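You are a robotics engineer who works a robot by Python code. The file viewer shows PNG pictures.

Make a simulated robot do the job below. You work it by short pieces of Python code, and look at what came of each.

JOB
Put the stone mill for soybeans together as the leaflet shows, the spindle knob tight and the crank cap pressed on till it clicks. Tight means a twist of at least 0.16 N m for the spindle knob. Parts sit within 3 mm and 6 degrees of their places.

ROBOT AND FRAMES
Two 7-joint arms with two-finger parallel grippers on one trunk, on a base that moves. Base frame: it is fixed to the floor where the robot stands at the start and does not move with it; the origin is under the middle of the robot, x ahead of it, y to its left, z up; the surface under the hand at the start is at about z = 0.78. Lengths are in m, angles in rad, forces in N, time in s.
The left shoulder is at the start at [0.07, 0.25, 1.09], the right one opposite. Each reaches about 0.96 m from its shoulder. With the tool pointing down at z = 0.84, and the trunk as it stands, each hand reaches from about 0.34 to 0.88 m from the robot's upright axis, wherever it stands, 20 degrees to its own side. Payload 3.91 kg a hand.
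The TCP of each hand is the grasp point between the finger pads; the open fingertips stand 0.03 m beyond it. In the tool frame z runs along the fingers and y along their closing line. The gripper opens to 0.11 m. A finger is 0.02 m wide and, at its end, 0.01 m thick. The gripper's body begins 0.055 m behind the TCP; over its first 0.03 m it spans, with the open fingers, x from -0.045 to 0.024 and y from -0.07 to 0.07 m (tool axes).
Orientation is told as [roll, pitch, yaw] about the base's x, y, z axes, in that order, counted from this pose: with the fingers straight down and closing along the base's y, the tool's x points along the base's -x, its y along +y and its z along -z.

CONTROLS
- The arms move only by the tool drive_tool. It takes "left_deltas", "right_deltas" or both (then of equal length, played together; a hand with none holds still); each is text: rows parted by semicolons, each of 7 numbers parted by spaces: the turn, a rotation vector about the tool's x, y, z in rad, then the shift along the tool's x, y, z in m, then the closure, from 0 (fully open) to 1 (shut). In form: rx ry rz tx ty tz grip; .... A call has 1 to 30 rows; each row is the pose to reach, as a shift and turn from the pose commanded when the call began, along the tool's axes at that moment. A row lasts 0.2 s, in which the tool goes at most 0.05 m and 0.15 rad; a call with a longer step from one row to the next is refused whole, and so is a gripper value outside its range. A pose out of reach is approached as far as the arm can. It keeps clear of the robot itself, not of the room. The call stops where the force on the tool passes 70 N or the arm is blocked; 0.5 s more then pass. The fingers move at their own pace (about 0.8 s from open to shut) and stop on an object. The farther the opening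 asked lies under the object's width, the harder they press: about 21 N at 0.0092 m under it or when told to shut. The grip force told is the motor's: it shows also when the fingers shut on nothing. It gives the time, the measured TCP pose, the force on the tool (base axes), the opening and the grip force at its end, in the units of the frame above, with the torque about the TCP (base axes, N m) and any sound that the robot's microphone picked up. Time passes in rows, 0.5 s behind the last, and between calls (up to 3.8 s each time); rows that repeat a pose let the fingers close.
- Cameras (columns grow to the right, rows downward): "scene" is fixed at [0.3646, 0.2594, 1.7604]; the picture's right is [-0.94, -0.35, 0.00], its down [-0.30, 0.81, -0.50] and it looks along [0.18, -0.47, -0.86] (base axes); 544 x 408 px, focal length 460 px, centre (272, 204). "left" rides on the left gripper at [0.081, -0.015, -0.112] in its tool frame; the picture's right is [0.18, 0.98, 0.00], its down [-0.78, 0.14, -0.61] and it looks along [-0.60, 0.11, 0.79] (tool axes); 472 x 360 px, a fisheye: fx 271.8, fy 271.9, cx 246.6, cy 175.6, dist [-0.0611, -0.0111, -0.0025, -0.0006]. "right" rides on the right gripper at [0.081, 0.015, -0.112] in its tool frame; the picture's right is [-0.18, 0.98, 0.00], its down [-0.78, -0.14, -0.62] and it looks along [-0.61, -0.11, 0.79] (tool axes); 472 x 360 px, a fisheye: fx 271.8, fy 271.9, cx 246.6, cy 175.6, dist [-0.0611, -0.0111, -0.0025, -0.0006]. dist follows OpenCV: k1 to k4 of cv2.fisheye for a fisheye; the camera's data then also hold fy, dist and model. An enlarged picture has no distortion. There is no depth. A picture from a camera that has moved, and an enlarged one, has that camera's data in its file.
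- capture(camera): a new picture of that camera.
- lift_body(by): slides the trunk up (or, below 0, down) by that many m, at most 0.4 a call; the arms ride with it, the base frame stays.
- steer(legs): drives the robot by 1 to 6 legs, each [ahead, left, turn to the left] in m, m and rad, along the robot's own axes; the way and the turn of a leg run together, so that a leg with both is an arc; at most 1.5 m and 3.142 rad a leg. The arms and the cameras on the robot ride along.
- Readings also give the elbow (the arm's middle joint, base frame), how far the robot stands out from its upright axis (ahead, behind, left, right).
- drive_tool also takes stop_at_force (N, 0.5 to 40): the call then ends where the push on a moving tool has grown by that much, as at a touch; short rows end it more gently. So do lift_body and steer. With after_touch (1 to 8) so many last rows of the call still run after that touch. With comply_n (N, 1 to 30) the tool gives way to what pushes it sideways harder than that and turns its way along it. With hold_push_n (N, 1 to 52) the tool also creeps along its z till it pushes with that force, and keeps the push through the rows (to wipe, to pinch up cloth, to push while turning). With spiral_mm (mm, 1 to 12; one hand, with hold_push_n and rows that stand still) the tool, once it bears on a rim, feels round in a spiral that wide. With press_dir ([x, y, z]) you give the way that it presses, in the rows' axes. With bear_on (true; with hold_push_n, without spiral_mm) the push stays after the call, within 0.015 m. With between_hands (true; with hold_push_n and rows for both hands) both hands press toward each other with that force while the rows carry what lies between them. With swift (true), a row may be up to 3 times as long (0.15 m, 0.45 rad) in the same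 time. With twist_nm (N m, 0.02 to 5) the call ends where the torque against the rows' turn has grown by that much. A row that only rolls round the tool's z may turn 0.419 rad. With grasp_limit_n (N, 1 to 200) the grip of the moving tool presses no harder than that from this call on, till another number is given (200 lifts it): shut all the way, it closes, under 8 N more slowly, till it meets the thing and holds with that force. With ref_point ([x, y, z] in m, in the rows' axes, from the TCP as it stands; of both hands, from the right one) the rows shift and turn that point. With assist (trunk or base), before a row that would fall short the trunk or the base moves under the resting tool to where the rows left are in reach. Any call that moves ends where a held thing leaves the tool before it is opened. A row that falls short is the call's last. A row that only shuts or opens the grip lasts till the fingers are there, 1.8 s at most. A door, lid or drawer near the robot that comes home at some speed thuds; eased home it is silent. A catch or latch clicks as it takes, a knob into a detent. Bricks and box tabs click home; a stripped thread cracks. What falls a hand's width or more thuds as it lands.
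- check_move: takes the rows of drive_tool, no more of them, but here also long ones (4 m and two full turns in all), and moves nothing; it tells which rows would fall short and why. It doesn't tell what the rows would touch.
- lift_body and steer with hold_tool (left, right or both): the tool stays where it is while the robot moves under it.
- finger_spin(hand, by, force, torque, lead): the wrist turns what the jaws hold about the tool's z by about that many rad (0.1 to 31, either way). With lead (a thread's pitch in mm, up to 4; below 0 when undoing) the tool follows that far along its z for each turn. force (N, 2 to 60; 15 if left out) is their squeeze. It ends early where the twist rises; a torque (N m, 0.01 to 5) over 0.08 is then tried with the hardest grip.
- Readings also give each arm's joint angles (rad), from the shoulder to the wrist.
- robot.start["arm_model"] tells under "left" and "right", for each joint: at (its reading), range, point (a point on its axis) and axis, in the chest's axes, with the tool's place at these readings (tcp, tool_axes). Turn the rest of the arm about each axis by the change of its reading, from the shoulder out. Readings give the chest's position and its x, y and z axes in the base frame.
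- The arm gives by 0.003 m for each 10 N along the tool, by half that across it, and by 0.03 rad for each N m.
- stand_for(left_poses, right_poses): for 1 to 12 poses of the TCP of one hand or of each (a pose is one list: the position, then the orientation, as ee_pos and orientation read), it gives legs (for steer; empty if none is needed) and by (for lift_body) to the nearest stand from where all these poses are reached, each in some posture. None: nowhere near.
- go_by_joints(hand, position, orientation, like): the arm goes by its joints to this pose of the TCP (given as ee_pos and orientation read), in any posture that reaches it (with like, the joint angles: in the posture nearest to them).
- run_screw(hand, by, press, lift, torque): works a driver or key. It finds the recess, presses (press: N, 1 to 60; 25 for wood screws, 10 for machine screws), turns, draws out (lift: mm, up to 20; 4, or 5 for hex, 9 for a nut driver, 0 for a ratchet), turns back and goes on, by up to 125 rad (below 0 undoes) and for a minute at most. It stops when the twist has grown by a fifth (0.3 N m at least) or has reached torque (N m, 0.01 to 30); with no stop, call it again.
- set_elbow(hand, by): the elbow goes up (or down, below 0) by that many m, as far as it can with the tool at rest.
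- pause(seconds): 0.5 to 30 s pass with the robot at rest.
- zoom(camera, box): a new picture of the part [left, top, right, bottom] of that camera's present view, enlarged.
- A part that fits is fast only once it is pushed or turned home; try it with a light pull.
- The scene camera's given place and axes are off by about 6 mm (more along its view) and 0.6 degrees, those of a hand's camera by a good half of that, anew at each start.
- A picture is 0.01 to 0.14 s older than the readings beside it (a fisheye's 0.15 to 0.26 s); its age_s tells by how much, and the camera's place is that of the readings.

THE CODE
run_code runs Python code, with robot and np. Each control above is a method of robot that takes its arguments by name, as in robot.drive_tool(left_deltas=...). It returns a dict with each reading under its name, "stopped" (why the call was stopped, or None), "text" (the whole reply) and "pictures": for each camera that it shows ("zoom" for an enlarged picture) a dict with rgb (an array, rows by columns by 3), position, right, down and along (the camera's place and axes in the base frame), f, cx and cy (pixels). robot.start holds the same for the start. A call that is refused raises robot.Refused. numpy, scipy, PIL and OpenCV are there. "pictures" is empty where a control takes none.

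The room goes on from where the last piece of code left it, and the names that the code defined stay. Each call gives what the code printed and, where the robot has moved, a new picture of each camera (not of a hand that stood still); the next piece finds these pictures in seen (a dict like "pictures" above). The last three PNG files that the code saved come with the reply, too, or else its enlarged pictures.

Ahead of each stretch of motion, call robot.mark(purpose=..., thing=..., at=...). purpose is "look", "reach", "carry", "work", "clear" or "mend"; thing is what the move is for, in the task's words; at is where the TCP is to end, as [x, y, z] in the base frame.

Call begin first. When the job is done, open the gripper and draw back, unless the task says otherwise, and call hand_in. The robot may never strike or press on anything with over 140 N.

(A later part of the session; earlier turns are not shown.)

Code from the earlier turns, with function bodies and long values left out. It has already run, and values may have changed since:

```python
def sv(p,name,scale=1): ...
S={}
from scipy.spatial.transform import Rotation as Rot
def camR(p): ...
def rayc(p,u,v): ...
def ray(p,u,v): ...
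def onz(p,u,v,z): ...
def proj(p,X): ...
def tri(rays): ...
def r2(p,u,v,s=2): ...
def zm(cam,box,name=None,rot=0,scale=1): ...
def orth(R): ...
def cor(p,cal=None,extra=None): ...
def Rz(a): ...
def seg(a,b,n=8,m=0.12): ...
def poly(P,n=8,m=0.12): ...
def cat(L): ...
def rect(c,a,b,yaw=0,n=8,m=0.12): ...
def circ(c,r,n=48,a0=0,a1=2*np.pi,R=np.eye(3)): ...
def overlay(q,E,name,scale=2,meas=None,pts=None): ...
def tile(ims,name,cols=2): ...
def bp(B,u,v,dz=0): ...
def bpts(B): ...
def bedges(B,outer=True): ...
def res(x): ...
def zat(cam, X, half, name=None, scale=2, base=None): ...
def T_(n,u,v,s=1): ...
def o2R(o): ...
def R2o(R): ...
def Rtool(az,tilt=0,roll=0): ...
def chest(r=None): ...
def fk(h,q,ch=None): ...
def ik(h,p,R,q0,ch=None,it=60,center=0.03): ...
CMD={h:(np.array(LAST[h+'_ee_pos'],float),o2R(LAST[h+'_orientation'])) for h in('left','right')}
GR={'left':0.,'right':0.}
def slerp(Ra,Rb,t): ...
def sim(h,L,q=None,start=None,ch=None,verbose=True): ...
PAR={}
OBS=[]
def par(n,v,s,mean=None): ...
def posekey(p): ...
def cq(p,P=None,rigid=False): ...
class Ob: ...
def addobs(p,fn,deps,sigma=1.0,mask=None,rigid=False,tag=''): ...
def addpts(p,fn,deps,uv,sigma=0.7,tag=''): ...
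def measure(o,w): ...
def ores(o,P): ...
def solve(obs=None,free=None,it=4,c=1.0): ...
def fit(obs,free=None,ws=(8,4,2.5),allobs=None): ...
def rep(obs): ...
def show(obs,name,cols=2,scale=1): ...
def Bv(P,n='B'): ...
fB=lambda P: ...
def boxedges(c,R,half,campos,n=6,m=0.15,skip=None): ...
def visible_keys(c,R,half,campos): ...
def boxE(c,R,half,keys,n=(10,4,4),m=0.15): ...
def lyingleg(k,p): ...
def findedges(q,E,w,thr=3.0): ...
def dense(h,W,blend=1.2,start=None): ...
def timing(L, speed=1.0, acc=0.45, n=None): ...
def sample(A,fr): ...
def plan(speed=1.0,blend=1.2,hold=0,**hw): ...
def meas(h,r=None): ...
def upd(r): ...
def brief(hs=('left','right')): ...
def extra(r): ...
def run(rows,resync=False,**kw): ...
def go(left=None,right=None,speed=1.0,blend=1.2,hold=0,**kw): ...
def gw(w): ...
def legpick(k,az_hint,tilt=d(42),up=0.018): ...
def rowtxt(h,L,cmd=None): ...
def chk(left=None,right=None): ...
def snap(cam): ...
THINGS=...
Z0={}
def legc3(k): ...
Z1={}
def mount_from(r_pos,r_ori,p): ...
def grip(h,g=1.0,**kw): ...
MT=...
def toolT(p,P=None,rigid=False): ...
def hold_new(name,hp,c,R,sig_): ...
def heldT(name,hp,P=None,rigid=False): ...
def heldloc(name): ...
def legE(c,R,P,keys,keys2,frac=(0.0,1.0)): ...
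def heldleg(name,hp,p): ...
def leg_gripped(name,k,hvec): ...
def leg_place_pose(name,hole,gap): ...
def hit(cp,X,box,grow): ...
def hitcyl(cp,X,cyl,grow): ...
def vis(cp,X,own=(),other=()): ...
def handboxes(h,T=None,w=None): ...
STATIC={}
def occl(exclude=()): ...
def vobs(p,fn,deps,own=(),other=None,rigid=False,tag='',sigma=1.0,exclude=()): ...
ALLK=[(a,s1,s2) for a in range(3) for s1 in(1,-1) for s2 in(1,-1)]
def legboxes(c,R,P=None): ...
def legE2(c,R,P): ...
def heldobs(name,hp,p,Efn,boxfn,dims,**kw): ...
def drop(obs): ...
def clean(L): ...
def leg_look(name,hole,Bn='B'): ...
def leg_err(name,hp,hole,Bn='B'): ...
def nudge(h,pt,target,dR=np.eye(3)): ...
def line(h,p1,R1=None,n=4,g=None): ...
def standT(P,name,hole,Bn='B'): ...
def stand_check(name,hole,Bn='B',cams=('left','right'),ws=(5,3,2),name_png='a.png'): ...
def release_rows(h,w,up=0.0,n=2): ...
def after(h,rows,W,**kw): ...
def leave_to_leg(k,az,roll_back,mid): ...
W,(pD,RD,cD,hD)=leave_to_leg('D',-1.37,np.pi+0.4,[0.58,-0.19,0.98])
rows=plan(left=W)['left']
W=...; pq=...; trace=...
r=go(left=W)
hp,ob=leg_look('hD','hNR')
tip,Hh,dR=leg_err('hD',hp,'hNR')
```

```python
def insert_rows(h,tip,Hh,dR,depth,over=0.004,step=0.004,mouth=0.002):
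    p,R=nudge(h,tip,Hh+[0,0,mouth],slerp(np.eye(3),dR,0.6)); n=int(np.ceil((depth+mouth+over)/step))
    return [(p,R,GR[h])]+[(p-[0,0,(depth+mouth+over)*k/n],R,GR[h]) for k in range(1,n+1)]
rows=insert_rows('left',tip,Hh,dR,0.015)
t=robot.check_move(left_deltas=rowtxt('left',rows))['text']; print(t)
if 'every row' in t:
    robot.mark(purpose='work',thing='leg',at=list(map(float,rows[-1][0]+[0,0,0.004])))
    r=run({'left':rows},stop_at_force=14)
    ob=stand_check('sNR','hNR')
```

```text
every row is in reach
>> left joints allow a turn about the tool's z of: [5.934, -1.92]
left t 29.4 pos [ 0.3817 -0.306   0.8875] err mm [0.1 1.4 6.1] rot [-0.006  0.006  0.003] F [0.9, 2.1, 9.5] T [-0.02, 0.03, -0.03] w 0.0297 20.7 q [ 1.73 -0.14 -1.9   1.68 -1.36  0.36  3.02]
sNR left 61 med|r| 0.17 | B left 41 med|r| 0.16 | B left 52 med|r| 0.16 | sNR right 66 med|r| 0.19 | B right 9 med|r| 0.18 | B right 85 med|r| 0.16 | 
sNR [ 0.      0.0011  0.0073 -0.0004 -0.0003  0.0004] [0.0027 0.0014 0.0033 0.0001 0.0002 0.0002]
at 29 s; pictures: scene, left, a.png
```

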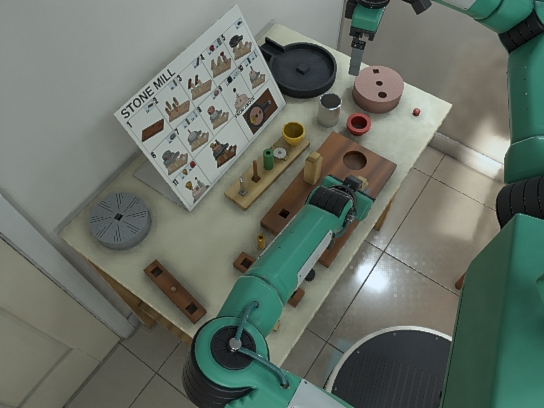

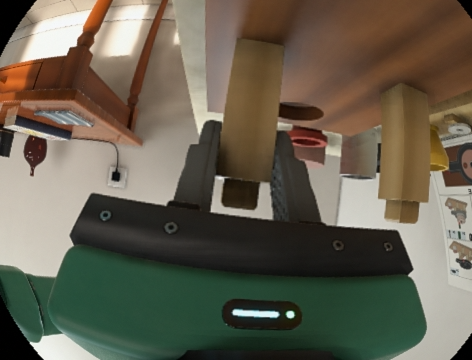

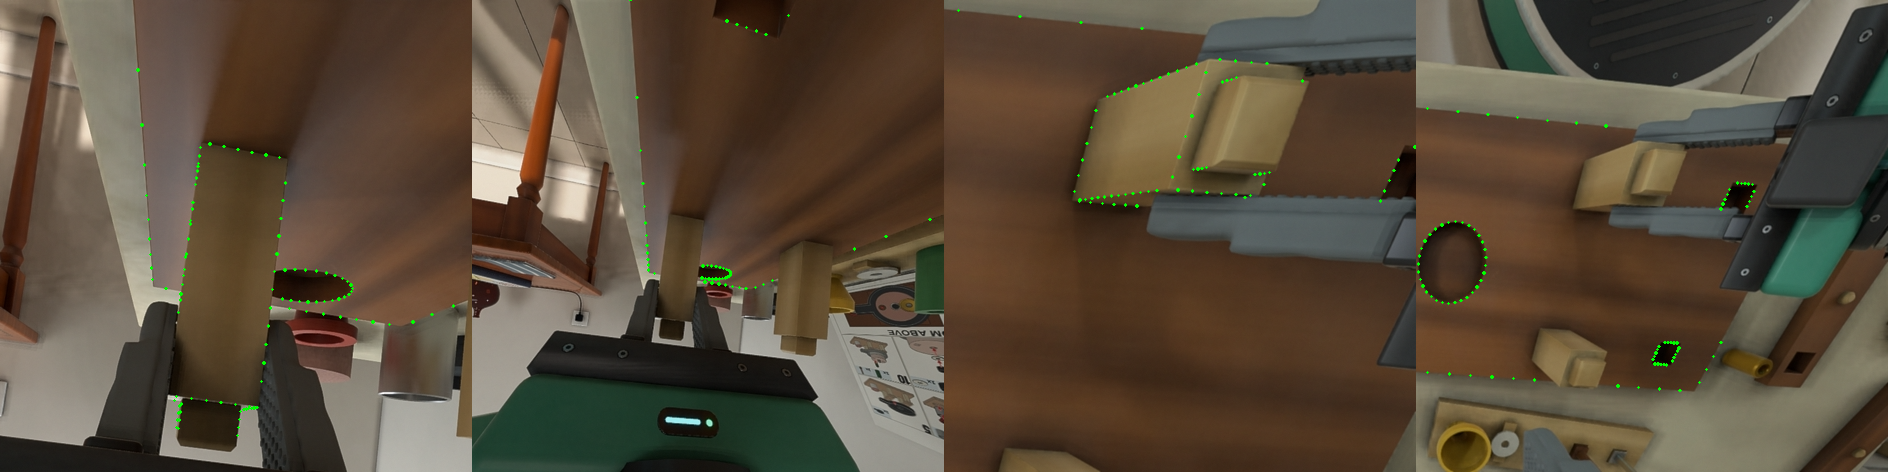

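```python
STATIC['hNR']=legboxes(*standT(PAR,'sNR','hNR'))
p,R=CMD['left']; up=meas('left')[0][2]-p[2]-0.001
pA,RA,cA,hA=legpick('A',0)
def to_leg(p,R,pk,Rk,mid):
    return [(p-R[:,2]*0.05+[0,0,0.02],R),(mid,slerp(R,Rk,0.45)),(pk-Rk[:,2]*0.025+[0,0,0.07],Rk,gw(0.047)),(pk-Rk[:,2]*0.01+[0,0,0.02],Rk),(pk,Rk)]
W=to_leg(p+[0,0,up],R,pA,RA,[0.43,-0.13,0.96]); chk(left=W); q=sim('left',W)
rows=plan(left=W)['left']; print(len(rows))
for p_,R_,g in rows[::2]: print(np.round(p_,3),'tip',np.round(p_+R_[:,2]*0.03,3),'cam',np.round(p_+R_@MT['left'][1],3))
```

```text
left 7 rows: every row is in reach
[ 0.39  -0.271  0.94 ] [ 2.05 -0.13 -2.06  1.75 -0.43  0.21  2.32] err 0.000 elbow [0.42 0.18 1.26]
[ 0.43 -0.13  0.96] [ 2.24  0.03 -2.06  1.92 -1.11  0.69  2.32] err 0.000 elbow [0.39 0.24 1.33]
[0.451 0.018 0.901] [ 1.85  0.27 -1.97  2.32 -2.25  1.5   2.13] err 0.000 elbow [0.45 0.34 1.19]
[0.461 0.018 0.84 ] [ 1.69  0.27 -2.03  2.26 -2.42  1.52  2.12] err 0.000 elbow [0.46 0.34 1.13]
[0.468 0.017 0.812] [ 1.63  0.27 -2.05  2.22 -2.49  1.5   2.11] err 0.000 elbow [0.46 0.34 1.1 ]
20
[ 0.383 -0.302  0.89 ] tip [ 0.378 -0.324  0.87 ] cam [ 0.402 -0.165  0.905]
[ 0.392 -0.264  0.94 ] tip [ 0.387 -0.285  0.919] cam [ 0.415 -0.128  0.96 ]
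[ 0.405 -0.22   0.947] tip [ 0.401 -0.237  0.923] cam [ 0.44  -0.092  0.991]
[ 0.417 -0.176  0.954] tip [ 0.416 -0.189  0.927] cam [ 0.46  -0.062  1.021]
[ 0.429 -0.132  0.958] tip [ 0.432 -0.141  0.93 ] cam [ 0.473 -0.036  1.049]
[ 0.435 -0.093  0.945] tip [ 0.442 -0.099  0.917] cam [ 0.472 -0.018  1.056]
[ 0.441 -0.055  0.93 ] tip [ 0.452 -0.059  0.903] cam [ 0.465 -0.001  1.056]
[ 0.446 -0.018  0.915] tip [ 0.462 -0.019  0.89 ] cam [0.452 0.016 1.05 ]
[0.452 0.016 0.892] tip [0.472 0.015 0.869] cam [0.439 0.032 1.029]
[0.465 0.017 0.822] tip [0.485 0.017 0.8  ] cam [0.451 0.033 0.96 ]
at 29 s; pictures: scene
```

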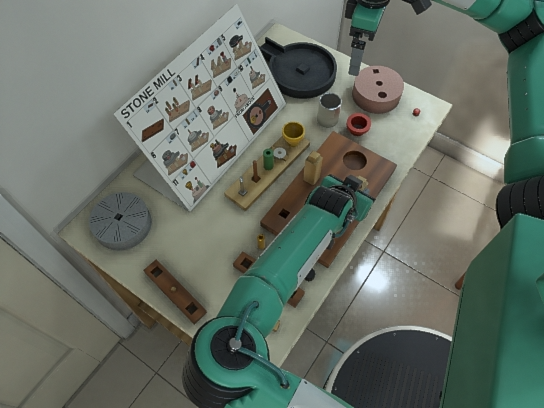

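```python
def let_go_leg():
    p,R=CMD['left']; up=meas('left')[0][2]-p[2]-0.001
    robot.mark(purpose='clear',thing='leg',at=list(map(float,p-R[:,2]*0.06)))
    return run({'left':release_rows('left',0.05,up)})
let_go_leg()
robot.mark(purpose='reach',thing='leg',at=list(map(float,pA)))
r=go(left=W)
if not r['stopped'] and np.linalg.norm(meas('left')[0]-pA)<0.005:
    r=grip('left')
    o=leg_gripped('hA','A',hA); show([o],'a.png')
    pq,Rq=leg_place_pose('hA','hFL',0.021)
    def carry_leg2(pk,Rk,pq,Rq):
        return [(pk+[0,0,0.06],Rk),(pk+(pq-pk)*[0.25,0.25,0]+[0,0,0.14],slerp(Rk,Rq,0.2)),(pq+[0,0.015,0.05],slerp(Rk,Rq,0.93)),(pq,Rq)]
    W=carry_leg2(pA,RA,pq,Rq); chk(left=W); trace(W,'hA',2)
```

```text
>> left joints allow a turn about the tool's z of: [5.934, -1.745]
left t 30.2 pos [ 0.3804 -0.3072  0.8879] err mm [-1.2  0.2  1.4] rot [-0.004 -0.001  0.002] F [-0.8, 0.3, -0.8] T [0.0, -0.01, 0.04] w 0.0505 0.0 q [ 1.74 -0.14 -1.91  1.68 -1.37  0.36  3.04]
>> left joints allow a turn about the tool's z of: [5.76, -1.396]
left t 34.7 pos [0.467  0.0163 0.8132] err mm [-0.6 -1.   0.8] rot [ 0.001 -0.001  0.001] F [-0.5, 0.6, -0.3] T [0.03, 0.0, 0.0] w 0.0464 0.0 q [ 1.9   0.09 -2.28  2.23 -2.4   1.3   2.39]
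>> left joints allow a turn about the tool's z of: [5.76, -1.396]
left t 35.4 pos [0.4667 0.0159 0.8135] err mm [-0.9 -1.4  1.1] rot [ 0.002  0.002 -0.001] F [-0.4, 0.1, 0.6] T [-0.02, 0.01, 0.0] w 0.0298 21.2 q [ 1.9   0.09 -2.28  2.23 -2.39  1.3   2.38]
in hand [0.0162 0.     0.0378]
hA left 58 med|r| 0.32 | 
[-0.0009  0.0098 -0.0014 -0.0017  0.      0.    ]
left 5 rows: every row is in reach
18
[0.468 0.017 0.823] leg tip [0.562 0.014 0.805] cam [0.453 0.033 0.96 ]
[0.47  0.006 0.888] leg tip [0.564 0.006 0.865] cam [0.463 0.026 1.025]
[ 0.481 -0.035  0.943] leg tip [ 0.567 -0.027  0.902] cam [0.494 0.005 1.075]
[ 0.49  -0.068  0.953] leg tip [ 0.565 -0.054  0.896] cam [ 0.52  -0.006  1.074]
[ 0.498 -0.099  0.954] leg tip [ 0.56  -0.084  0.882] cam [ 0.539 -0.016  1.058]
[ 0.507 -0.129  0.955] leg tip [ 0.552 -0.119  0.871] cam [ 0.552 -0.027  1.038]
[ 0.516 -0.16   0.956] leg tip [ 0.542 -0.157  0.864] cam [ 0.558 -0.042  1.015]
[ 0.524 -0.191  0.956] leg tip [ 0.533 -0.198  0.861] cam [ 0.557 -0.061  0.991]
[ 0.527 -0.215  0.917] leg tip [ 0.524 -0.232  0.822] cam [ 0.549 -0.078  0.932]
at 35 s; pictures: scene, left, a.png
```

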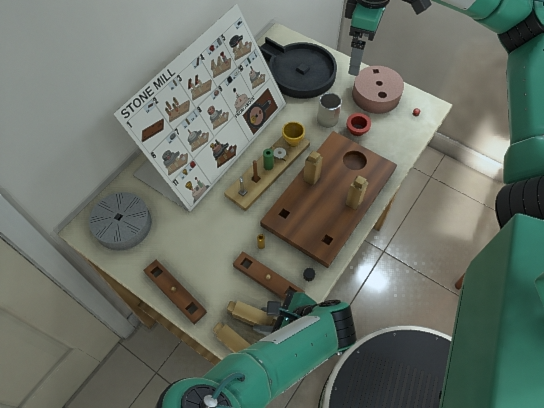

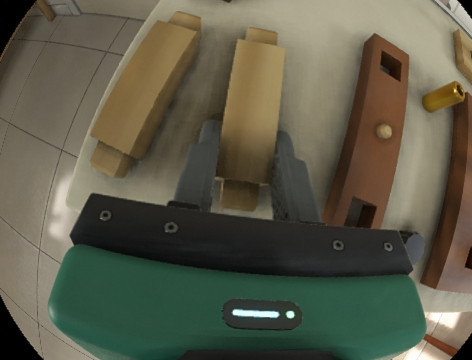

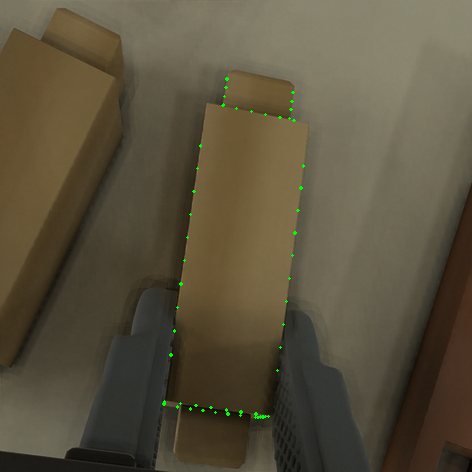

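```python
drop([o]); bl=snap('left'); PAR['hA'][:]=0
o=heldobs('hA',bl,o.p,legE2,legboxes,['Ld']); 
oB=lyingleg('B',zat('left',legc3('B'),0.07,base=bl))
Z2={k:zat('left',*THINGS[k],base=bl) for k in('rail1','bush')}
fit([o,oB],allobs=OBS,ws=(4,2)); rep([o,oB]); print(PAR['hA'],PAR['legB'])
pq,Rq=leg_place_pose('hA','hFL',0.021); W=carry_leg2(pA,RA,pq,Rq)
robot.mark(purpose='carry',thing='leg',at=list(map(float,pq-[0,0,0.021])))
r=go(left=W)
hp,ob=leg_look('hA','hFL'); sd=fit(ob,allobs=OBS,ws=(8,4,2)); rep(ob)
tip,Hh,dR=leg_err('hA',hp,'hFL'); print(toolT(hp)[0]-CMD['left'][0],Rot.from_matrix(toolT(hp)[1]@CMD['left'][1].T).as_rotvec(),PAR[posekey(hp)],PAR['B'],PAR['hA']); show(ob,'a.png',3)
```

```text
hA left 61 med|r| 0.18 | legB left 32 med|r| 0.13 | 
[ 0.0013  0.0073  0.0014 -0.0008 -0.0001  0.0004] [ 0.5114  0.0824 -0.3164]
>> left joints allow a turn about the tool's z of: [5.411, -1.92]
left t 39.6 pos [ 0.5267 -0.2189  0.9094] err mm [-0.4 -0.8  1.9] rot [ 0.002 -0.001  0.003] F [0.0, -0.4, -1.1] T [0.0, 0.03, 0.01] w 0.0298 21.0 q [ 1.52  0.12 -1.64  1.5  -1.14  0.75  2.48]
hA left 50 med|r| 0.27 | hA right 65 med|r| 0.18 | B left 59 med|r| 0.12 | B right 26 med|r| 0.18 | B left 94 med|r| 0.18 | 
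tip-hole mm [-1.9127  0.1952  6.8701] rot needed [ 0.0096 -0.0019 -0.0028]
[-0.0019  0.0005  0.0004] [ 0.002  -0.0003  0.0021] [ 0.0003 -0.0004 -0.0006 -0.0003 -0.0004 -0.0003] [ 0.4496 -0.2793  0.8071 -1.8201] [ 0.0002 -0.0045  0.0014 -0.0011 -0.     -0.    ]
at 40 s; pictures: scene, left, a.png
```

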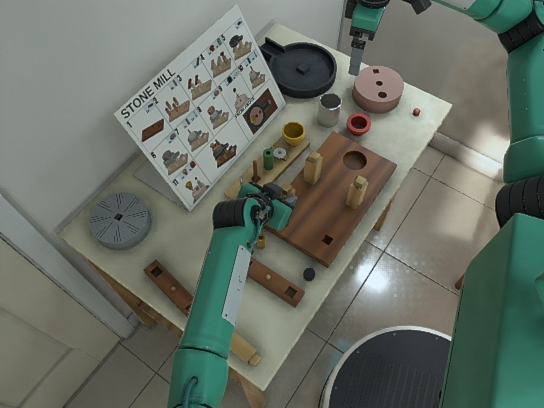

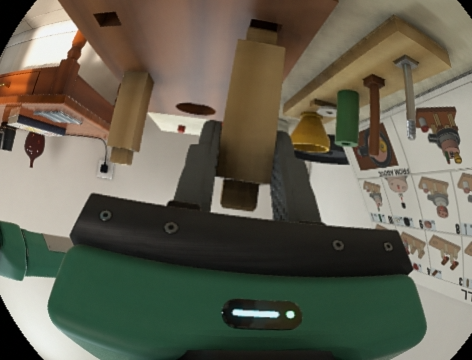

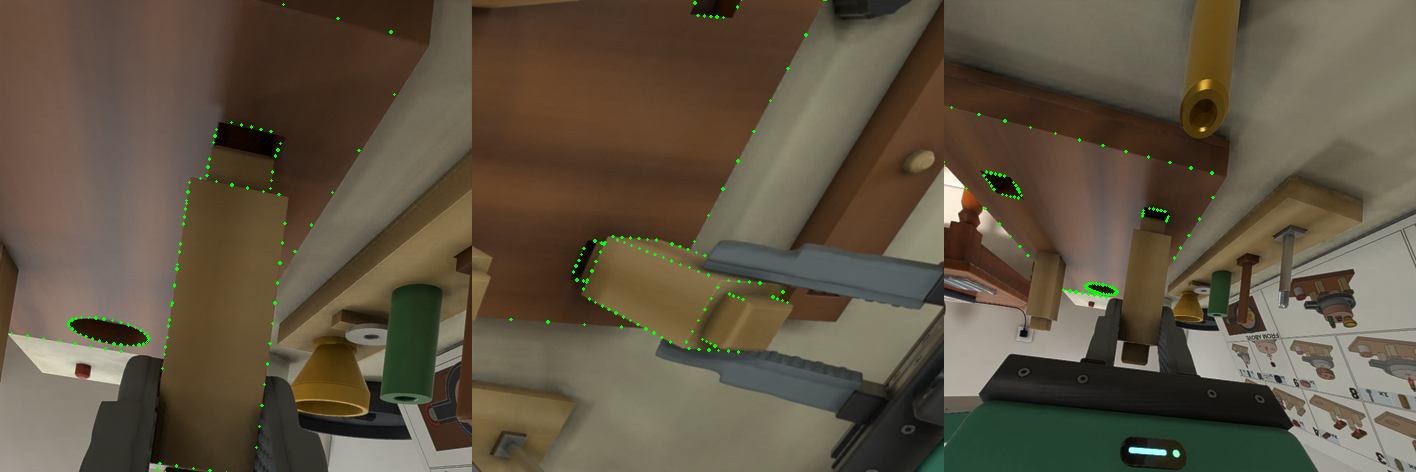

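```python
Z3={k:zat('left',*THINGS[k],base=hp) for k in('spindle','pin','sleeve','washer','hopper','bush')}
rows=insert_rows('left',tip,Hh,dR,0.015)
robot.mark(purpose='work',thing='leg',at=list(map(float,rows[-1][0]+[0,0,0.004])))
r=run({'left':rows},stop_at_force=14)
ob=stand_check('sFL','hFL',name_png=None)
tile(list(Z3.values()),'a.png',3)
```

```text
>> left joints allow a turn about the tool's z of: [5.411, -1.92]
left t 41.4 pos [ 0.5278 -0.2179  0.8882] err mm [-1.2  0.9  6.4] rot [-0.007  0.002  0.004] F [-1.6, -0.6, 9.7] T [0.01, 0.13, 0.01] w 0.0298 21.1 q [ 1.48  0.12 -1.66  1.48 -1.15  0.74  2.45]
sFL left 64 med|r| 0.22 | B left 43 med|r| 0.12 | B left 74 med|r| 0.16 | sFL right 61 med|r| 0.25 | B right 11 med|r| 0.30 | B right 81 med|r| 0.15 | 
sFL [-0.0104  0.003   0.0048  0.0001  0.0002  0.0003] [0.0031 0.0017 0.0039 0.0001 0.0002 0.0001]
at 41 s; pictures: scene, left, a.png
```

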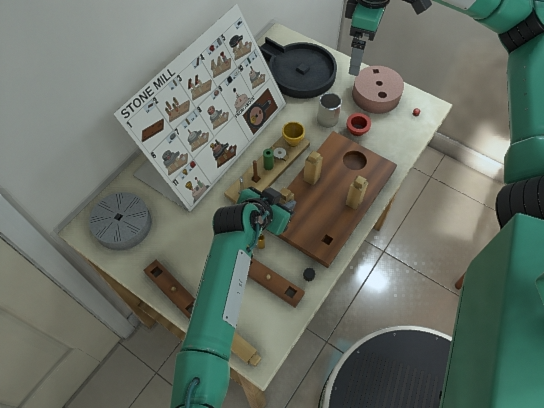

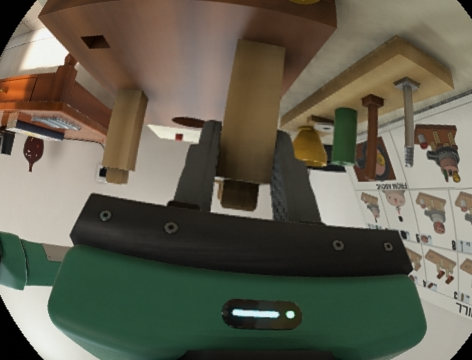

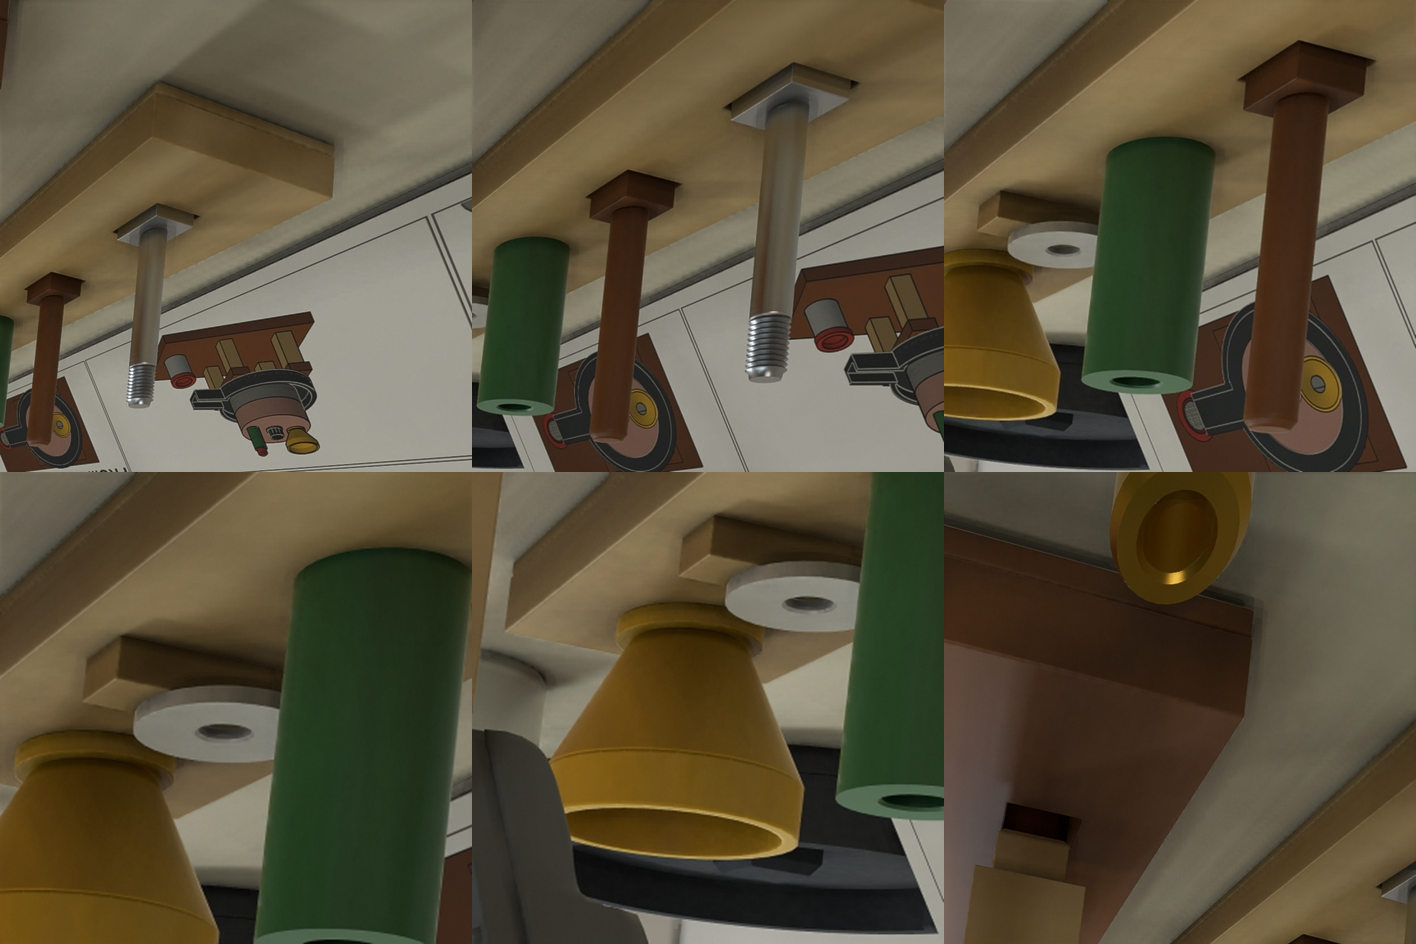

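```python
STATIC['hFL']=legboxes(*standT(PAR,'sFL','hFL'))
p,R=CMD['left']; up=meas('left')[0][2]-p[2]-0.001
pB,RB,cB,hB=legpick('B',0)
W=to_leg(p+[0,0,up],R,pB,RB,[0.51,-0.05,0.95]); chk(left=W); q=sim('left',W,verbose=False); print(q)
let_go_leg()
robot.mark(purpose='reach',thing='leg',at=list(map(float,pB)))
r=go(left=W)
def leg_gripped(name,k,hvec):
    hp=snap('left'); c=np.r_[PAR['leg'+k][:2],PAR['zT'][0]+0.015]
    tp,tR=toolT(hp); y=tR[:,1]; x=hvec-y*(y@hvec); x/=np.linalg.norm(x); c=c-y*(y@(c-tp))
    hold_new(name,hp,c,np.c_[x,y,np.cross(x,y)],[0.006,0.01,0.006,0.0012,0.0004,0.0012])
    o=heldobs(name,hp,zat('left',c,0.062,base=hp),legE2,legboxes,['Ld']); fit([o],allobs=OBS,ws=(6,4,2)); rep([o]); print(PAR[name]); return o
if not r['stopped'] and np.linalg.norm(meas('left')[0]-pB)<0.005:
    r=grip('left')
    o=leg_gripped('hB','B',hB)
    pq,Rq=leg_place_pose('hB','hNL',0.021)
    W=carry_leg2(pB,RB,pq,Rq); chk(left=W+[(pq-[0,0,0.025],Rq)]); trace(W,'hB',2)
```

```text
left 7 rows: every row is in reach
[ 1.3357  0.7162 -1.7889  2.3341 -2.6986  1.3193  1.4988]
>> left joints allow a turn about the tool's z of: [5.411, -1.92]
left t 42.3 pos [ 0.5283 -0.2188  0.8885] err mm [-0.7  0.   1.3] rot [0.002 0.006 0.004] F [-0.2, -0.1, 0.3] T [0.03, -0.03, 0.02] w 0.0504 0.1 q [ 1.49  0.12 -1.66  1.48 -1.15  0.74  2.46]
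>> left joints allow a turn about the tool's z of: [5.236, -2.094]
left t 46.9 pos [0.4779 0.0934 0.8127] err mm [-1.   0.4  0.7] rot [-0.001 -0.002  0.001] F [0.6, -1.0, 0.2] T [-0.04, -0.01, -0.03] w 0.0476 0.0 q [ 1.7   0.6  -2.17  2.35 -2.7   1.19  1.82]
>> left joints allow a turn about the tool's z of: [5.236, -2.094]
left t 47.7 pos [0.4779 0.0933 0.8131] err mm [-1.   0.3  1.1] rot [-0.     0.001 -0.001] F [-0.3, -0.8, -0.1] T [0.0, 0.01, -0.02] w 0.0295 20.7 q [ 1.7   0.6  -2.17  2.35 -2.69  1.19  1.82]
in hand [0.0161 0.     0.0351]
hB left 64 med|r| 0.25 | 
[ 0.0001 -0.0024  0.0027  0.0007 -0.      0.002 ]
left 6 rows: every row is in reach
19
[0.479 0.093 0.822] leg tip [0.569 0.063 0.806] cam [0.47  0.112 0.959]
[0.476 0.08  0.886] leg tip [0.567 0.054 0.866] cam [0.473 0.103 1.023]
[0.465 0.034 0.938] leg tip [0.553 0.02  0.902] cam [0.483 0.073 1.07 ]
[ 0.455 -0.004  0.953] leg tip [ 0.537 -0.009  0.901] cam [0.491 0.053 1.074]
[ 0.446 -0.039  0.954] leg tip [ 0.516 -0.038  0.887] cam [0.493 0.037 1.06 ]
[ 0.437 -0.074  0.955] leg tip [ 0.492 -0.071  0.876] cam [0.489 0.021 1.042]
[ 0.428 -0.11   0.956] leg tip [ 0.466 -0.108  0.867] cam [0.478 0.002 1.022]
[ 0.418 -0.145  0.957] leg tip [ 0.439 -0.148  0.863] cam [ 0.46  -0.02   1.001]
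[ 0.411 -0.179  0.945] leg tip [ 0.414 -0.19   0.849] cam [ 0.438 -0.044  0.968]
[ 0.41  -0.191  0.908] leg tip [ 0.406 -0.206  0.813] cam [ 0.43  -0.054  0.923]
at 48 s; pictures: scene, left, 203_zoom.png
```

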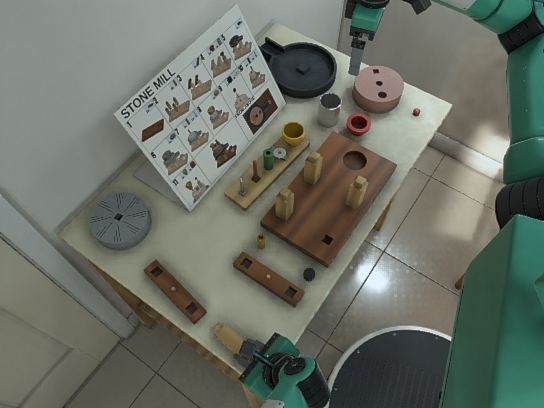

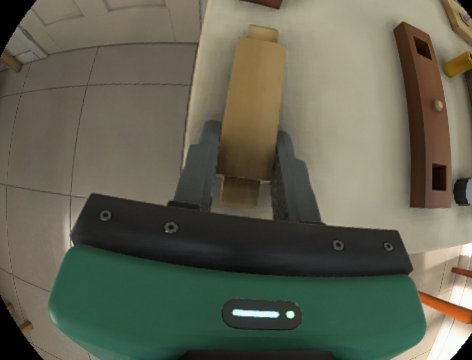

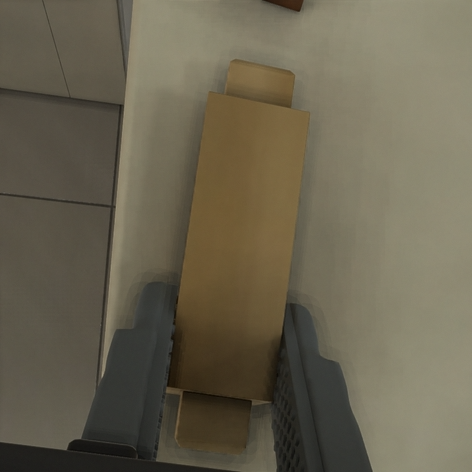

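```python
bs=snap('scene'); Z4={k:zat('scene',*THINGS[k],base=bs) for k in THINGS}
Z4['board']=zat('scene',[0.44,-0.32,0.83],0.19,base=bs)
Z4['rail1L']=zat('left',*THINGS['rail1'],base=snap('left'))
o=vobs(Z4['board'],fB,['B','Bd'],tag='B'); measure(o,3)
robot.mark(purpose='carry',thing='leg',at=list(map(float,pq-[0,0,0.021])))
r=go(left=W)
hp,ob=leg_look('hB','hNL'); sd=fit(ob,allobs=OBS,ws=(8,4,2)); rep(ob)
tip,Hh,dR=leg_err('hB',hp,'hNL'); print(toolT(hp)[0]-CMD['left'][0],Rot.from_matrix(toolT(hp)[1]@CMD['left'][1].T).as_rotvec(),PAR[posekey(hp)],PAR['B'],PAR['hB']); show(ob,'a.png',3)
```

```text
>> left joints allow a turn about the tool's z of: [5.934, -2.269]
left t 52.0 pos [ 0.4104 -0.1922  0.9089] err mm [-0.  -1.7  0.9] rot [ 0.     0.003 -0.005] F [-0.5, -0.6, -0.9] T [0.03, -0.01, -0.01] w 0.0295 20.2 q [ 1.48  0.22 -1.62  1.9  -1.52  0.71  2.92]
hB left 54 med|r| 0.13 | hB right 75 med|r| 0.21 | B left 47 med|r| 0.18 | B right 21 med|r| 0.13 | B left 61 med|r| 0.19 | 
tip-hole mm [-1.6981  0.7404  6.8355] rot needed [-0.0005 -0.0022  0.0024]
[-0.0013  0.0007  0.0008] [-0.0013  0.0032 -0.0025] [-0.0016  0.0005 -0.0001 -0.0004  0.0006 -0.0011] [ 0.4497 -0.2793  0.8071 -1.8201] [-0.0003 -0.0004  0.0032  0.0007 -0.0001  0.0021]
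at 52 s; pictures: scene, left, a.png
```

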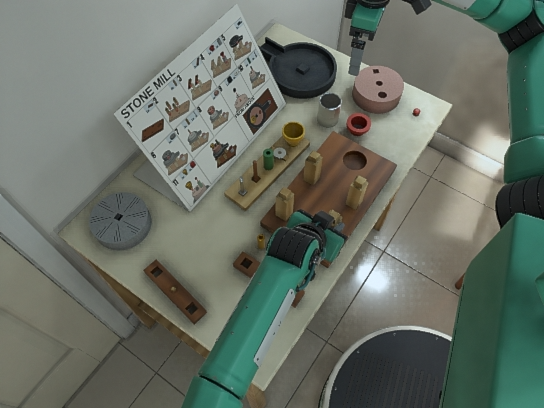

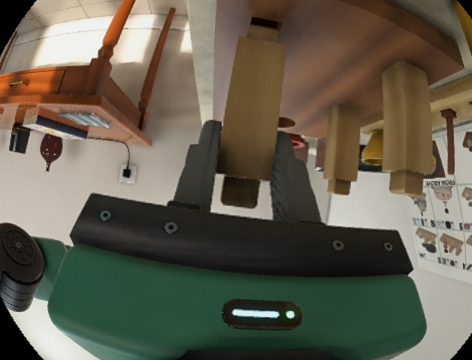

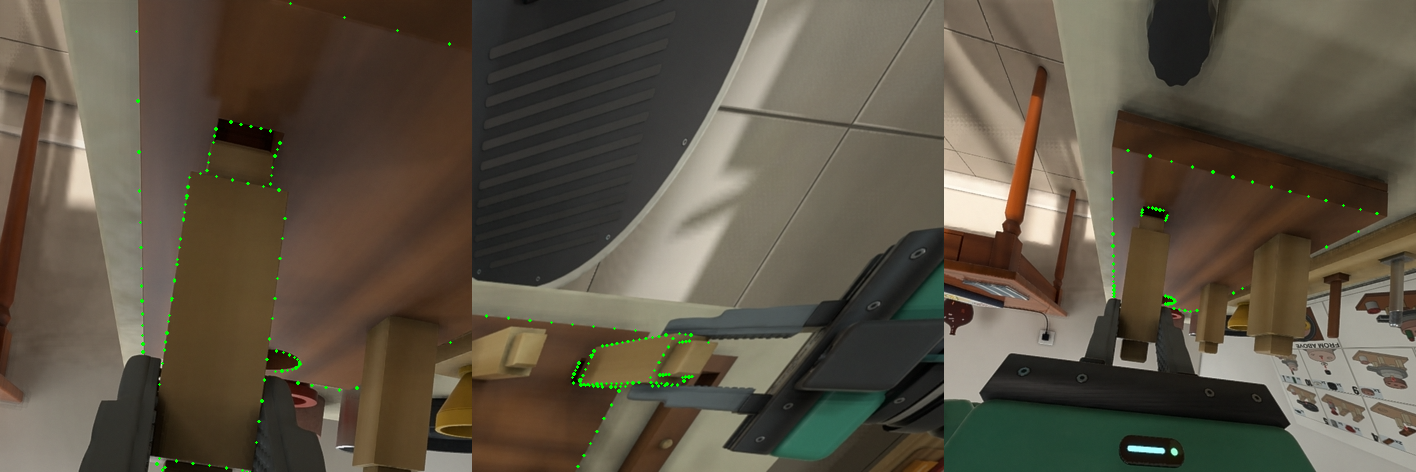

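```python
rows=insert_rows('left',tip,Hh,dR,0.015)
robot.mark(purpose='work',thing='leg',at=list(map(float,rows[-1][0]+[0,0,0.004])))
r=run({'left':rows},stop_at_force=14)
ob=stand_check('sNL','hNL',name_png=None)
STATIC['hNL']=legboxes(*standT(PAR,'sNL','hNL'))
par('Rd',[0.17,0.04,0.02,0.06,0.022],[0.005,0.003,0.002,0.0003,0.002])
a,b=PAR['pt_r1a'],PAR['pt_r1b']; print(a,b,PAR['pt_r2a'])
par('rail1',[*(a+b)[:2]/2,np.arctan2(*(a-b)[[1,0]])],0.05)
a=PAR['pt_r2a']; b=onz(cq(S['legs']),537/2,659/2,a[2]); par('rail2',[*(a+b)[:2]/2,np.arctan2(*(a-b)[[1,0]])],0.05)
def railboxes(c,R,P=None): return [(c,R,(P or PAR)['Rd'][:3]/2)]
def railE(c,R,P,bottom=False):
    D=P['Rd']; K=ALLK if bottom else [k for k in ALLK if not((k[0]==0 and k[2]==-1) or (k[0]==1 and k[1]==-1))]
    E=[boxE(c,R,D[:3]/2,K,n=(20,6,3),m=0.08)]
    for s_ in(1,-1): E.append(poly([c+R@[s_*D[3]+sx*D[4]/2,sy*D[4]/2,D[2]/2] for sx,sy in[(1,1),(-1,1),(-1,-1),(1,-1)]],5,0.15))
    return cat(E)
def railT(P,k): v=P[k]; return np.array([v[0],v[1],P['zT'][0]+P['Rd'][2]/2]),Rz(v[2])
def railobs(k,p,other=()): return vobs(p,lambda P:railE(*railT(P,k),P),[k,'Rd','zT'],own=railboxes(*railT(PAR,k)),other=other,tag=k)
ob=[railobs('rail1',p) for p in(Z0['rail1','left'],Z1['rail1','left'],Z2['rail1'],Z4['rail1'],Z4['rail1L'])]+[railobs('rail2',p) for p in(Z0['rail2','left'],Z4['rail2'])]
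sd=fit(ob,free=['rail1','rail2','Rd'],ws=(10,6,3)); sd=fit(ob,allobs=OBS,ws=(2,)); rep(ob)
for k in('rail1','rail2','Rd','zT','B'): print(k,PAR[k],sd[k])
show(ob,'a.png',4)
```

```text
>> left joints allow a turn about the tool's z of: [5.76, -2.269]
left t 53.7 pos [ 0.4107 -0.1913  0.8883] err mm [-1.3 -0.1  6.1] rot [-0.002  0.003  0.004] F [1.3, -0.1, 13.0] T [0.03, 0.06, 0.01] w 0.0295 20.8 q [ 1.46  0.22 -1.66  1.89 -1.54  0.67  2.92]
sNL left 64 med|r| 0.30 | B left 25 med|r| 0.18 | B left 34 med|r| 0.15 | sNL right 67 med|r| 0.23 | B right 13 med|r| 0.29 | B right 24 med|r| 0.14 | 
sNL [-0.0017  0.0007  0.0069  0.0001  0.0001  0.0005] [0.0038 0.0016 0.0041 0.0001 0.0002 0.0002]
[ 0.5601 -0.0901  0.7995] [ 0.4435 -0.0614  0.7994] [0.741  0.0004 0.8007]
rail1 left 79 med|r| 0.14 | rail1 left 98 med|r| 0.08 | rail1 left 83 med|r| 0.10 | rail1 scene 100 med|r| 0.12 | rail1 left 61 med|r| 0.14 | rail2 left 100 med|r| 0.13 | rail2 scene 102 med|r| 0.11 | 
rail1 [ 0.5023 -0.0756 -0.2432] [0.0002 0.0003 0.001 ]
rail2 [ 0.6862  0.024  -0.4079] [0.0003 0.0003 0.0011]
Rd [0.1696 0.0378 0.0199 0.06   0.0211] [0.0002 0.0001 0.0001 0.0001 0.0001]
zT [0.7793] [0.0003]
B [ 0.4498 -0.2792  0.8072 -1.8203] [0.0002 0.0003 0.0003 0.0008]
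at 54 s; pictures: scene, left
```

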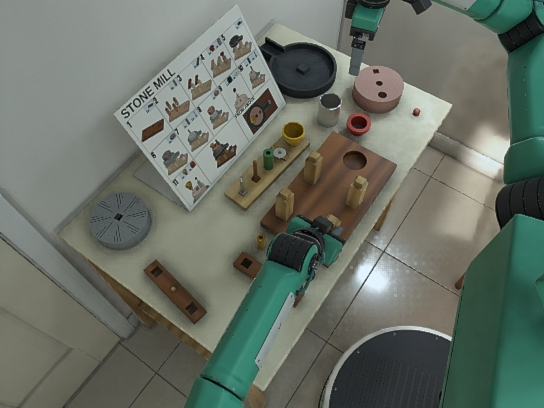

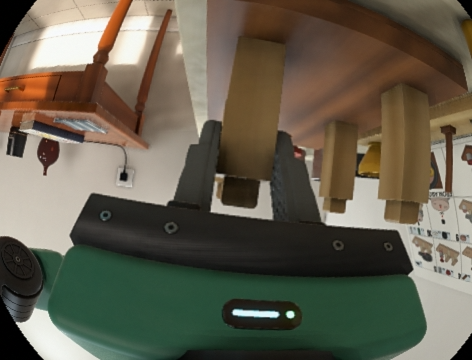

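```python
def railpick(k):
    v=PAR[k]; return np.array([v[0],v[1],PAR['zT'][0]+0.033]),Rtool(v[2],0)
p1,R1=railpick('rail1')
p,R=CMD['left']; up=meas('left')[0][2]-p[2]-0.001; p=p+[0,0,up]
W=[(p-R[:,2]*0.05+[0,0,0.02],R),([0.48,-0.10,0.93],slerp(R,R1,0.7),gw(0.06)),(p1+[0,0,0.06],R1),(p1,R1)]
chk(left=W); q=sim('left',W,verbose=False); print(q)
let_go_leg()
robot.mark(purpose='reach',thing='rail',at=list(map(float,p1)))
r=go(left=W)
def rail_gripped(name,k):
    hp=snap('left'); c,Rr=railT(PAR,k)
    tp,tR=toolT(hp); y=tR[:,1]*np.sign(tR[:,1]@Rr[:,1]); x=Rr[:,0]-y*(y@Rr[:,0]); x/=np.linalg.norm(x); c=c-y*(y@(c-tp))
    hold_new(name,hp,c,np.c_[x,y,np.cross(x,y)],[0.006,0.01,0.006,0.0012,0.0004,0.0012])
    o=heldobs(name,hp,zat('left',c+x*0.035,0.06,base=hp),railE,railboxes,['Rd']); fit([o],allobs=OBS,ws=(6,4,2)); rep([o]); print(PAR[name]); return o
def rail_target(side):
    Bq=Bv(PAR); return bp(Bq,side*0.06,0,0.085+0.01),Rz(Bq[3]+np.pi/2)
def place_pose(name,c,Rw):
    cl,Rl=heldloc(name); R=Rw@Rl.T; return c-R@cl,R
if not r['stopped'] and np.linalg.norm(meas('left')[0]-p1)<0.005:
    r=grip('left')
    o=rail_gripped('hR1','rail1'); show([o],'a.png')
    c,Rw=rail_target(1); pq,Rq=place_pose('hR1',c+[0,0,0.022],Rw); print(pq,R2o(Rq))
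    W=[(p1+[0,0,0.08],R1),(p1+[-0.005,-0.04,0.165],R1),(pq+[0,0.01,0.035],Rq),(pq,Rq)]; chk(left=W+[(pq-[0,0,0.025],Rq)])
    for p_,R_,g in plan(left=W)['left']: print(np.round(p_,3),end='')
```

```text
left 5 rows: every row is in reach
[ 1.5795  0.1283 -1.805   1.6611 -1.5827  1.3383  1.2899]
>> left joints allow a turn about the tool's z of: [5.76, -2.269]
left t 54.6 pos [ 0.4104 -0.1916  0.8883] err mm [-1.6 -0.4  1. ] rot [-0.002  0.003  0.003] F [0.6, -0.3, -0.3] T [0.0, 0.03, 0.03] w 0.0506 0.0 q [ 1.46  0.22 -1.65  1.89 -1.54  0.67  2.93]
>> left joints allow a turn about the tool's z of: [4.189, -1.745]
left t 58.7 pos [ 0.5013 -0.0748  0.8126] err mm [-1.   0.8  0.3] rot [-0.005  0.006 -0.001] F [-0.4, 0.1, -0.1] T [-0.02, -0.04, -0.04] w 0.0596 0.1 q [ 1.56  0.15 -1.78  1.69 -1.6   1.36  1.3 ]
>> left joints allow a turn about the tool's z of: [4.189, -1.745]
left t 59.5 pos [ 0.5009 -0.0757  0.8131] err mm [-1.4 -0.1  0.8] rot [-0.001  0.004 -0.   ] F [0.0, 0.3, 0.3] T [0.03, -0.05, 0.0] w 0.0376 21.3 q [ 1.56  0.14 -1.78  1.68 -1.6   1.36  1.3 ]
in hand [ 0.0026 -0.      0.0236]
hR1 left 57 med|r| 0.28 | 
[ 0.0011  0.0001 -0.0011  0.0006 -0.     -0.0003]
[ 0.4321 -0.3366  0.9475] [ 0.0011 -0.0057  2.8909]
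left 5 rows: left hand would fall short: row 3, 4, 5 (row 3: joint 2 at its end (1 is at the shoulder); short by 0.029 m and 0.0 rad; no clear posture reaches the last pose from here; it does with the base -0.071 m ahead and -0.071 to the left; it does with the tool turned by [-0.227, -0.14, 0.0] rad about the base axes; with assist the robot looks for a place from which the rows are in reach)
[ 0.502 -0.076  0.822][ 0.502 -0.076  0.851][ 0.502 -0.079  0.894][ 0.5   -0.096  0.935][ 0.496 -0.117  0.97 ][ 0.485 -0.155  0.978][ 0.472 -0.198  0.979][ 0.459 -0.24   0.98 ][ 0.446 -0.283  0.981][ 0.435 -0.32   0.977][ 0.432 -0.334  0.957][ 0.432 -0.337  0.948]
at 60 s; pictures: scene, left, a.png
```

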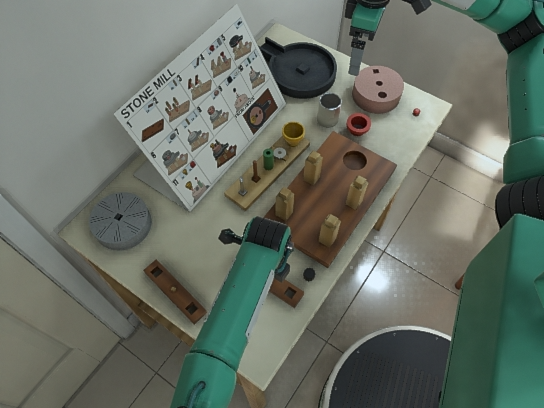

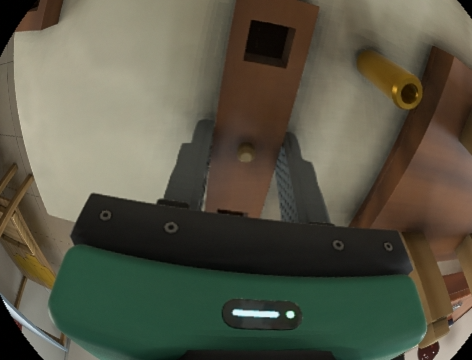

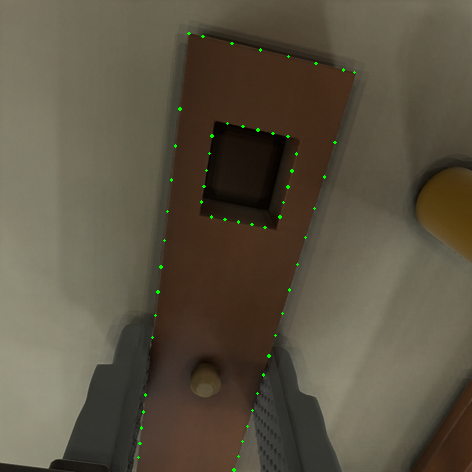

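```python
c,Rw=rail_target(-1); pq,Rq=place_pose('hR1',c+[0,0,0.022],Rw)
W=[(p1+[0,0,0.08],R1),(p1+[-0.005,-0.03,0.16],R1),(pq+[0,0.005,0.03],Rq),(pq,Rq)]; chk(left=W+[(pq-[0,0,0.025],Rq)])
Z5={'bush':zat('left',*THINGS['bush'],base=snap('left'))}
robot.mark(purpose='carry',thing='rail',at=list(map(float,pq-[0,0,0.022])))
r=go(left=W)
def topE(c,R,P):
    L=P['Ld']; return cat([legE2(c,R,P)])
def rail_look(name,side,Bn='B'):
    holes=('hFL','hNL') if side<0 else ('hFR','hNR')
    hp=snap('left'); c,R=heldT(name,hp); br=snap('right'); bs=snap('scene')
    pics=[zat('left',c+R[:,0]*0.045-[0,0,0.01],0.055,base=hp),zat('left',c-[0,0,0.08]+R[:,0]*0.03,0.16,base=hp),zat('right',c-[0,0,0.03],0.105,base=br),zat('scene',c-[0,0,0.03],0.12,base=bs)]
    oc=occl()+railboxes(c,R); f=lambda P:bedges(Bv(P,Bn)); ob=[]
    for i,p in enumerate(pics):
        if i!=1: ob.append(heldobs(name,hp,p,lambda c,R,P:railE(c,R,P,True),railboxes,['Rd']))
        ob.append(vobs(p,f,[Bn,'Bd'],other=oc,tag='B'))
        for hn in holes:
            sn='t'+hn
            if sn not in PAR: par(sn,np.zeros(6),[0.008,0.008,0.01,0.0004,0.0004,0.0002])
            ob.append(vobs(p,(lambda sn,hn:lambda P:legE2(*standT(P,sn,hn,Bn),P))(sn,hn),[sn,Bn,'Bd','Ld'],own=legboxes(*standT(PAR,sn,hn,Bn))+[(bp(Bv(PAR,Bn),0,0,-0.0205),np.eye(3),[0.2,0.2,0.02])],other=occl((hn,))+railboxes(c,R),tag=sn))
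    return hp,clean(ob)
def rail_err(name,hp,side,Bn='B'):
    holes=('hFL','hNL') if side<0 else ('hFR','hNR'); c,R=heldT(name,hp); T=[]
    for hn in holes: cc,RR=standT(PAR,'t'+hn,hn,Bn); T.append(cc-RR[:,0]*0.0575)
    x=T[0]-T[1]; print('tenon spacing',np.linalg.norm(x)); Rw=Rz(np.arctan2(x[1],x[0])); dR=Rw@R.T
    bot=c-R[:,2]*0.01; tgt=(T[0]+T[1])/2; print('bottom-tips mm',(bot-tgt)*1000,'rot needed',Rot.from_matrix(dR).as_rotvec())
    return bot,tgt,dR
hp,ob=rail_look('hR1',-1); sd=fit(ob,allobs=OBS,ws=(6,3,2)); rep(ob)
bot,tgt,dR=rail_err('hR1',hp,-1); print(PAR['thFL'],PAR['thNL'],PAR['hR1'],PAR[posekey(hp)]); show(ob,'a.png',2)
```

```text
left 5 rows: every row is in reach
>> left joints allow a turn about the tool's z of: [4.363, -1.745]
left t 61.8 pos [ 0.4605 -0.2189  0.9489] err mm [-1.3  1.4  1.4] rot [-0.004  0.    -0.001] F [-0.6, 0.1, -0.9] T [-0.03, 0.01, 0.03] w 0.0376 21.0 q [ 1.75 -0.19 -1.61  1.43 -1.39  1.52  1.36]
hR1 left 49 med|r| 0.40 | B left 17 med|r| 0.17 | B left 66 med|r| 0.13 | hR1 right 92 med|r| 0.24 | B right 34 med|r| 0.15 | thFL right 64 med|r| 0.23 | thNL right 64 med|r| 0.25 | hR1 scene 55 med|r| 0.11 | B scene 30 med|r| 0.32 | thFL scene 0 med|r| -1.00 | thNL scene 47 med|r| 0.08 | 
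tenon spacing 0.11991324773356322
bottom-tips mm [-2.3405  2.6911  7.301 ] rot needed [0.0023 0.0004 0.0074]
[-0.0021  0.0007 -0.002   0.0001  0.0002  0.    ] [ 0.0017  0.0017  0.0074 -0.     -0.0001  0.0001] [ 0.0009  0.0011 -0.0018  0.0005 -0.     -0.0001] [-0.0002 -0.0006 -0.0012 -0.0014  0.0001  0.0001]
at 62 s; pictures: scene, left, a.png
```

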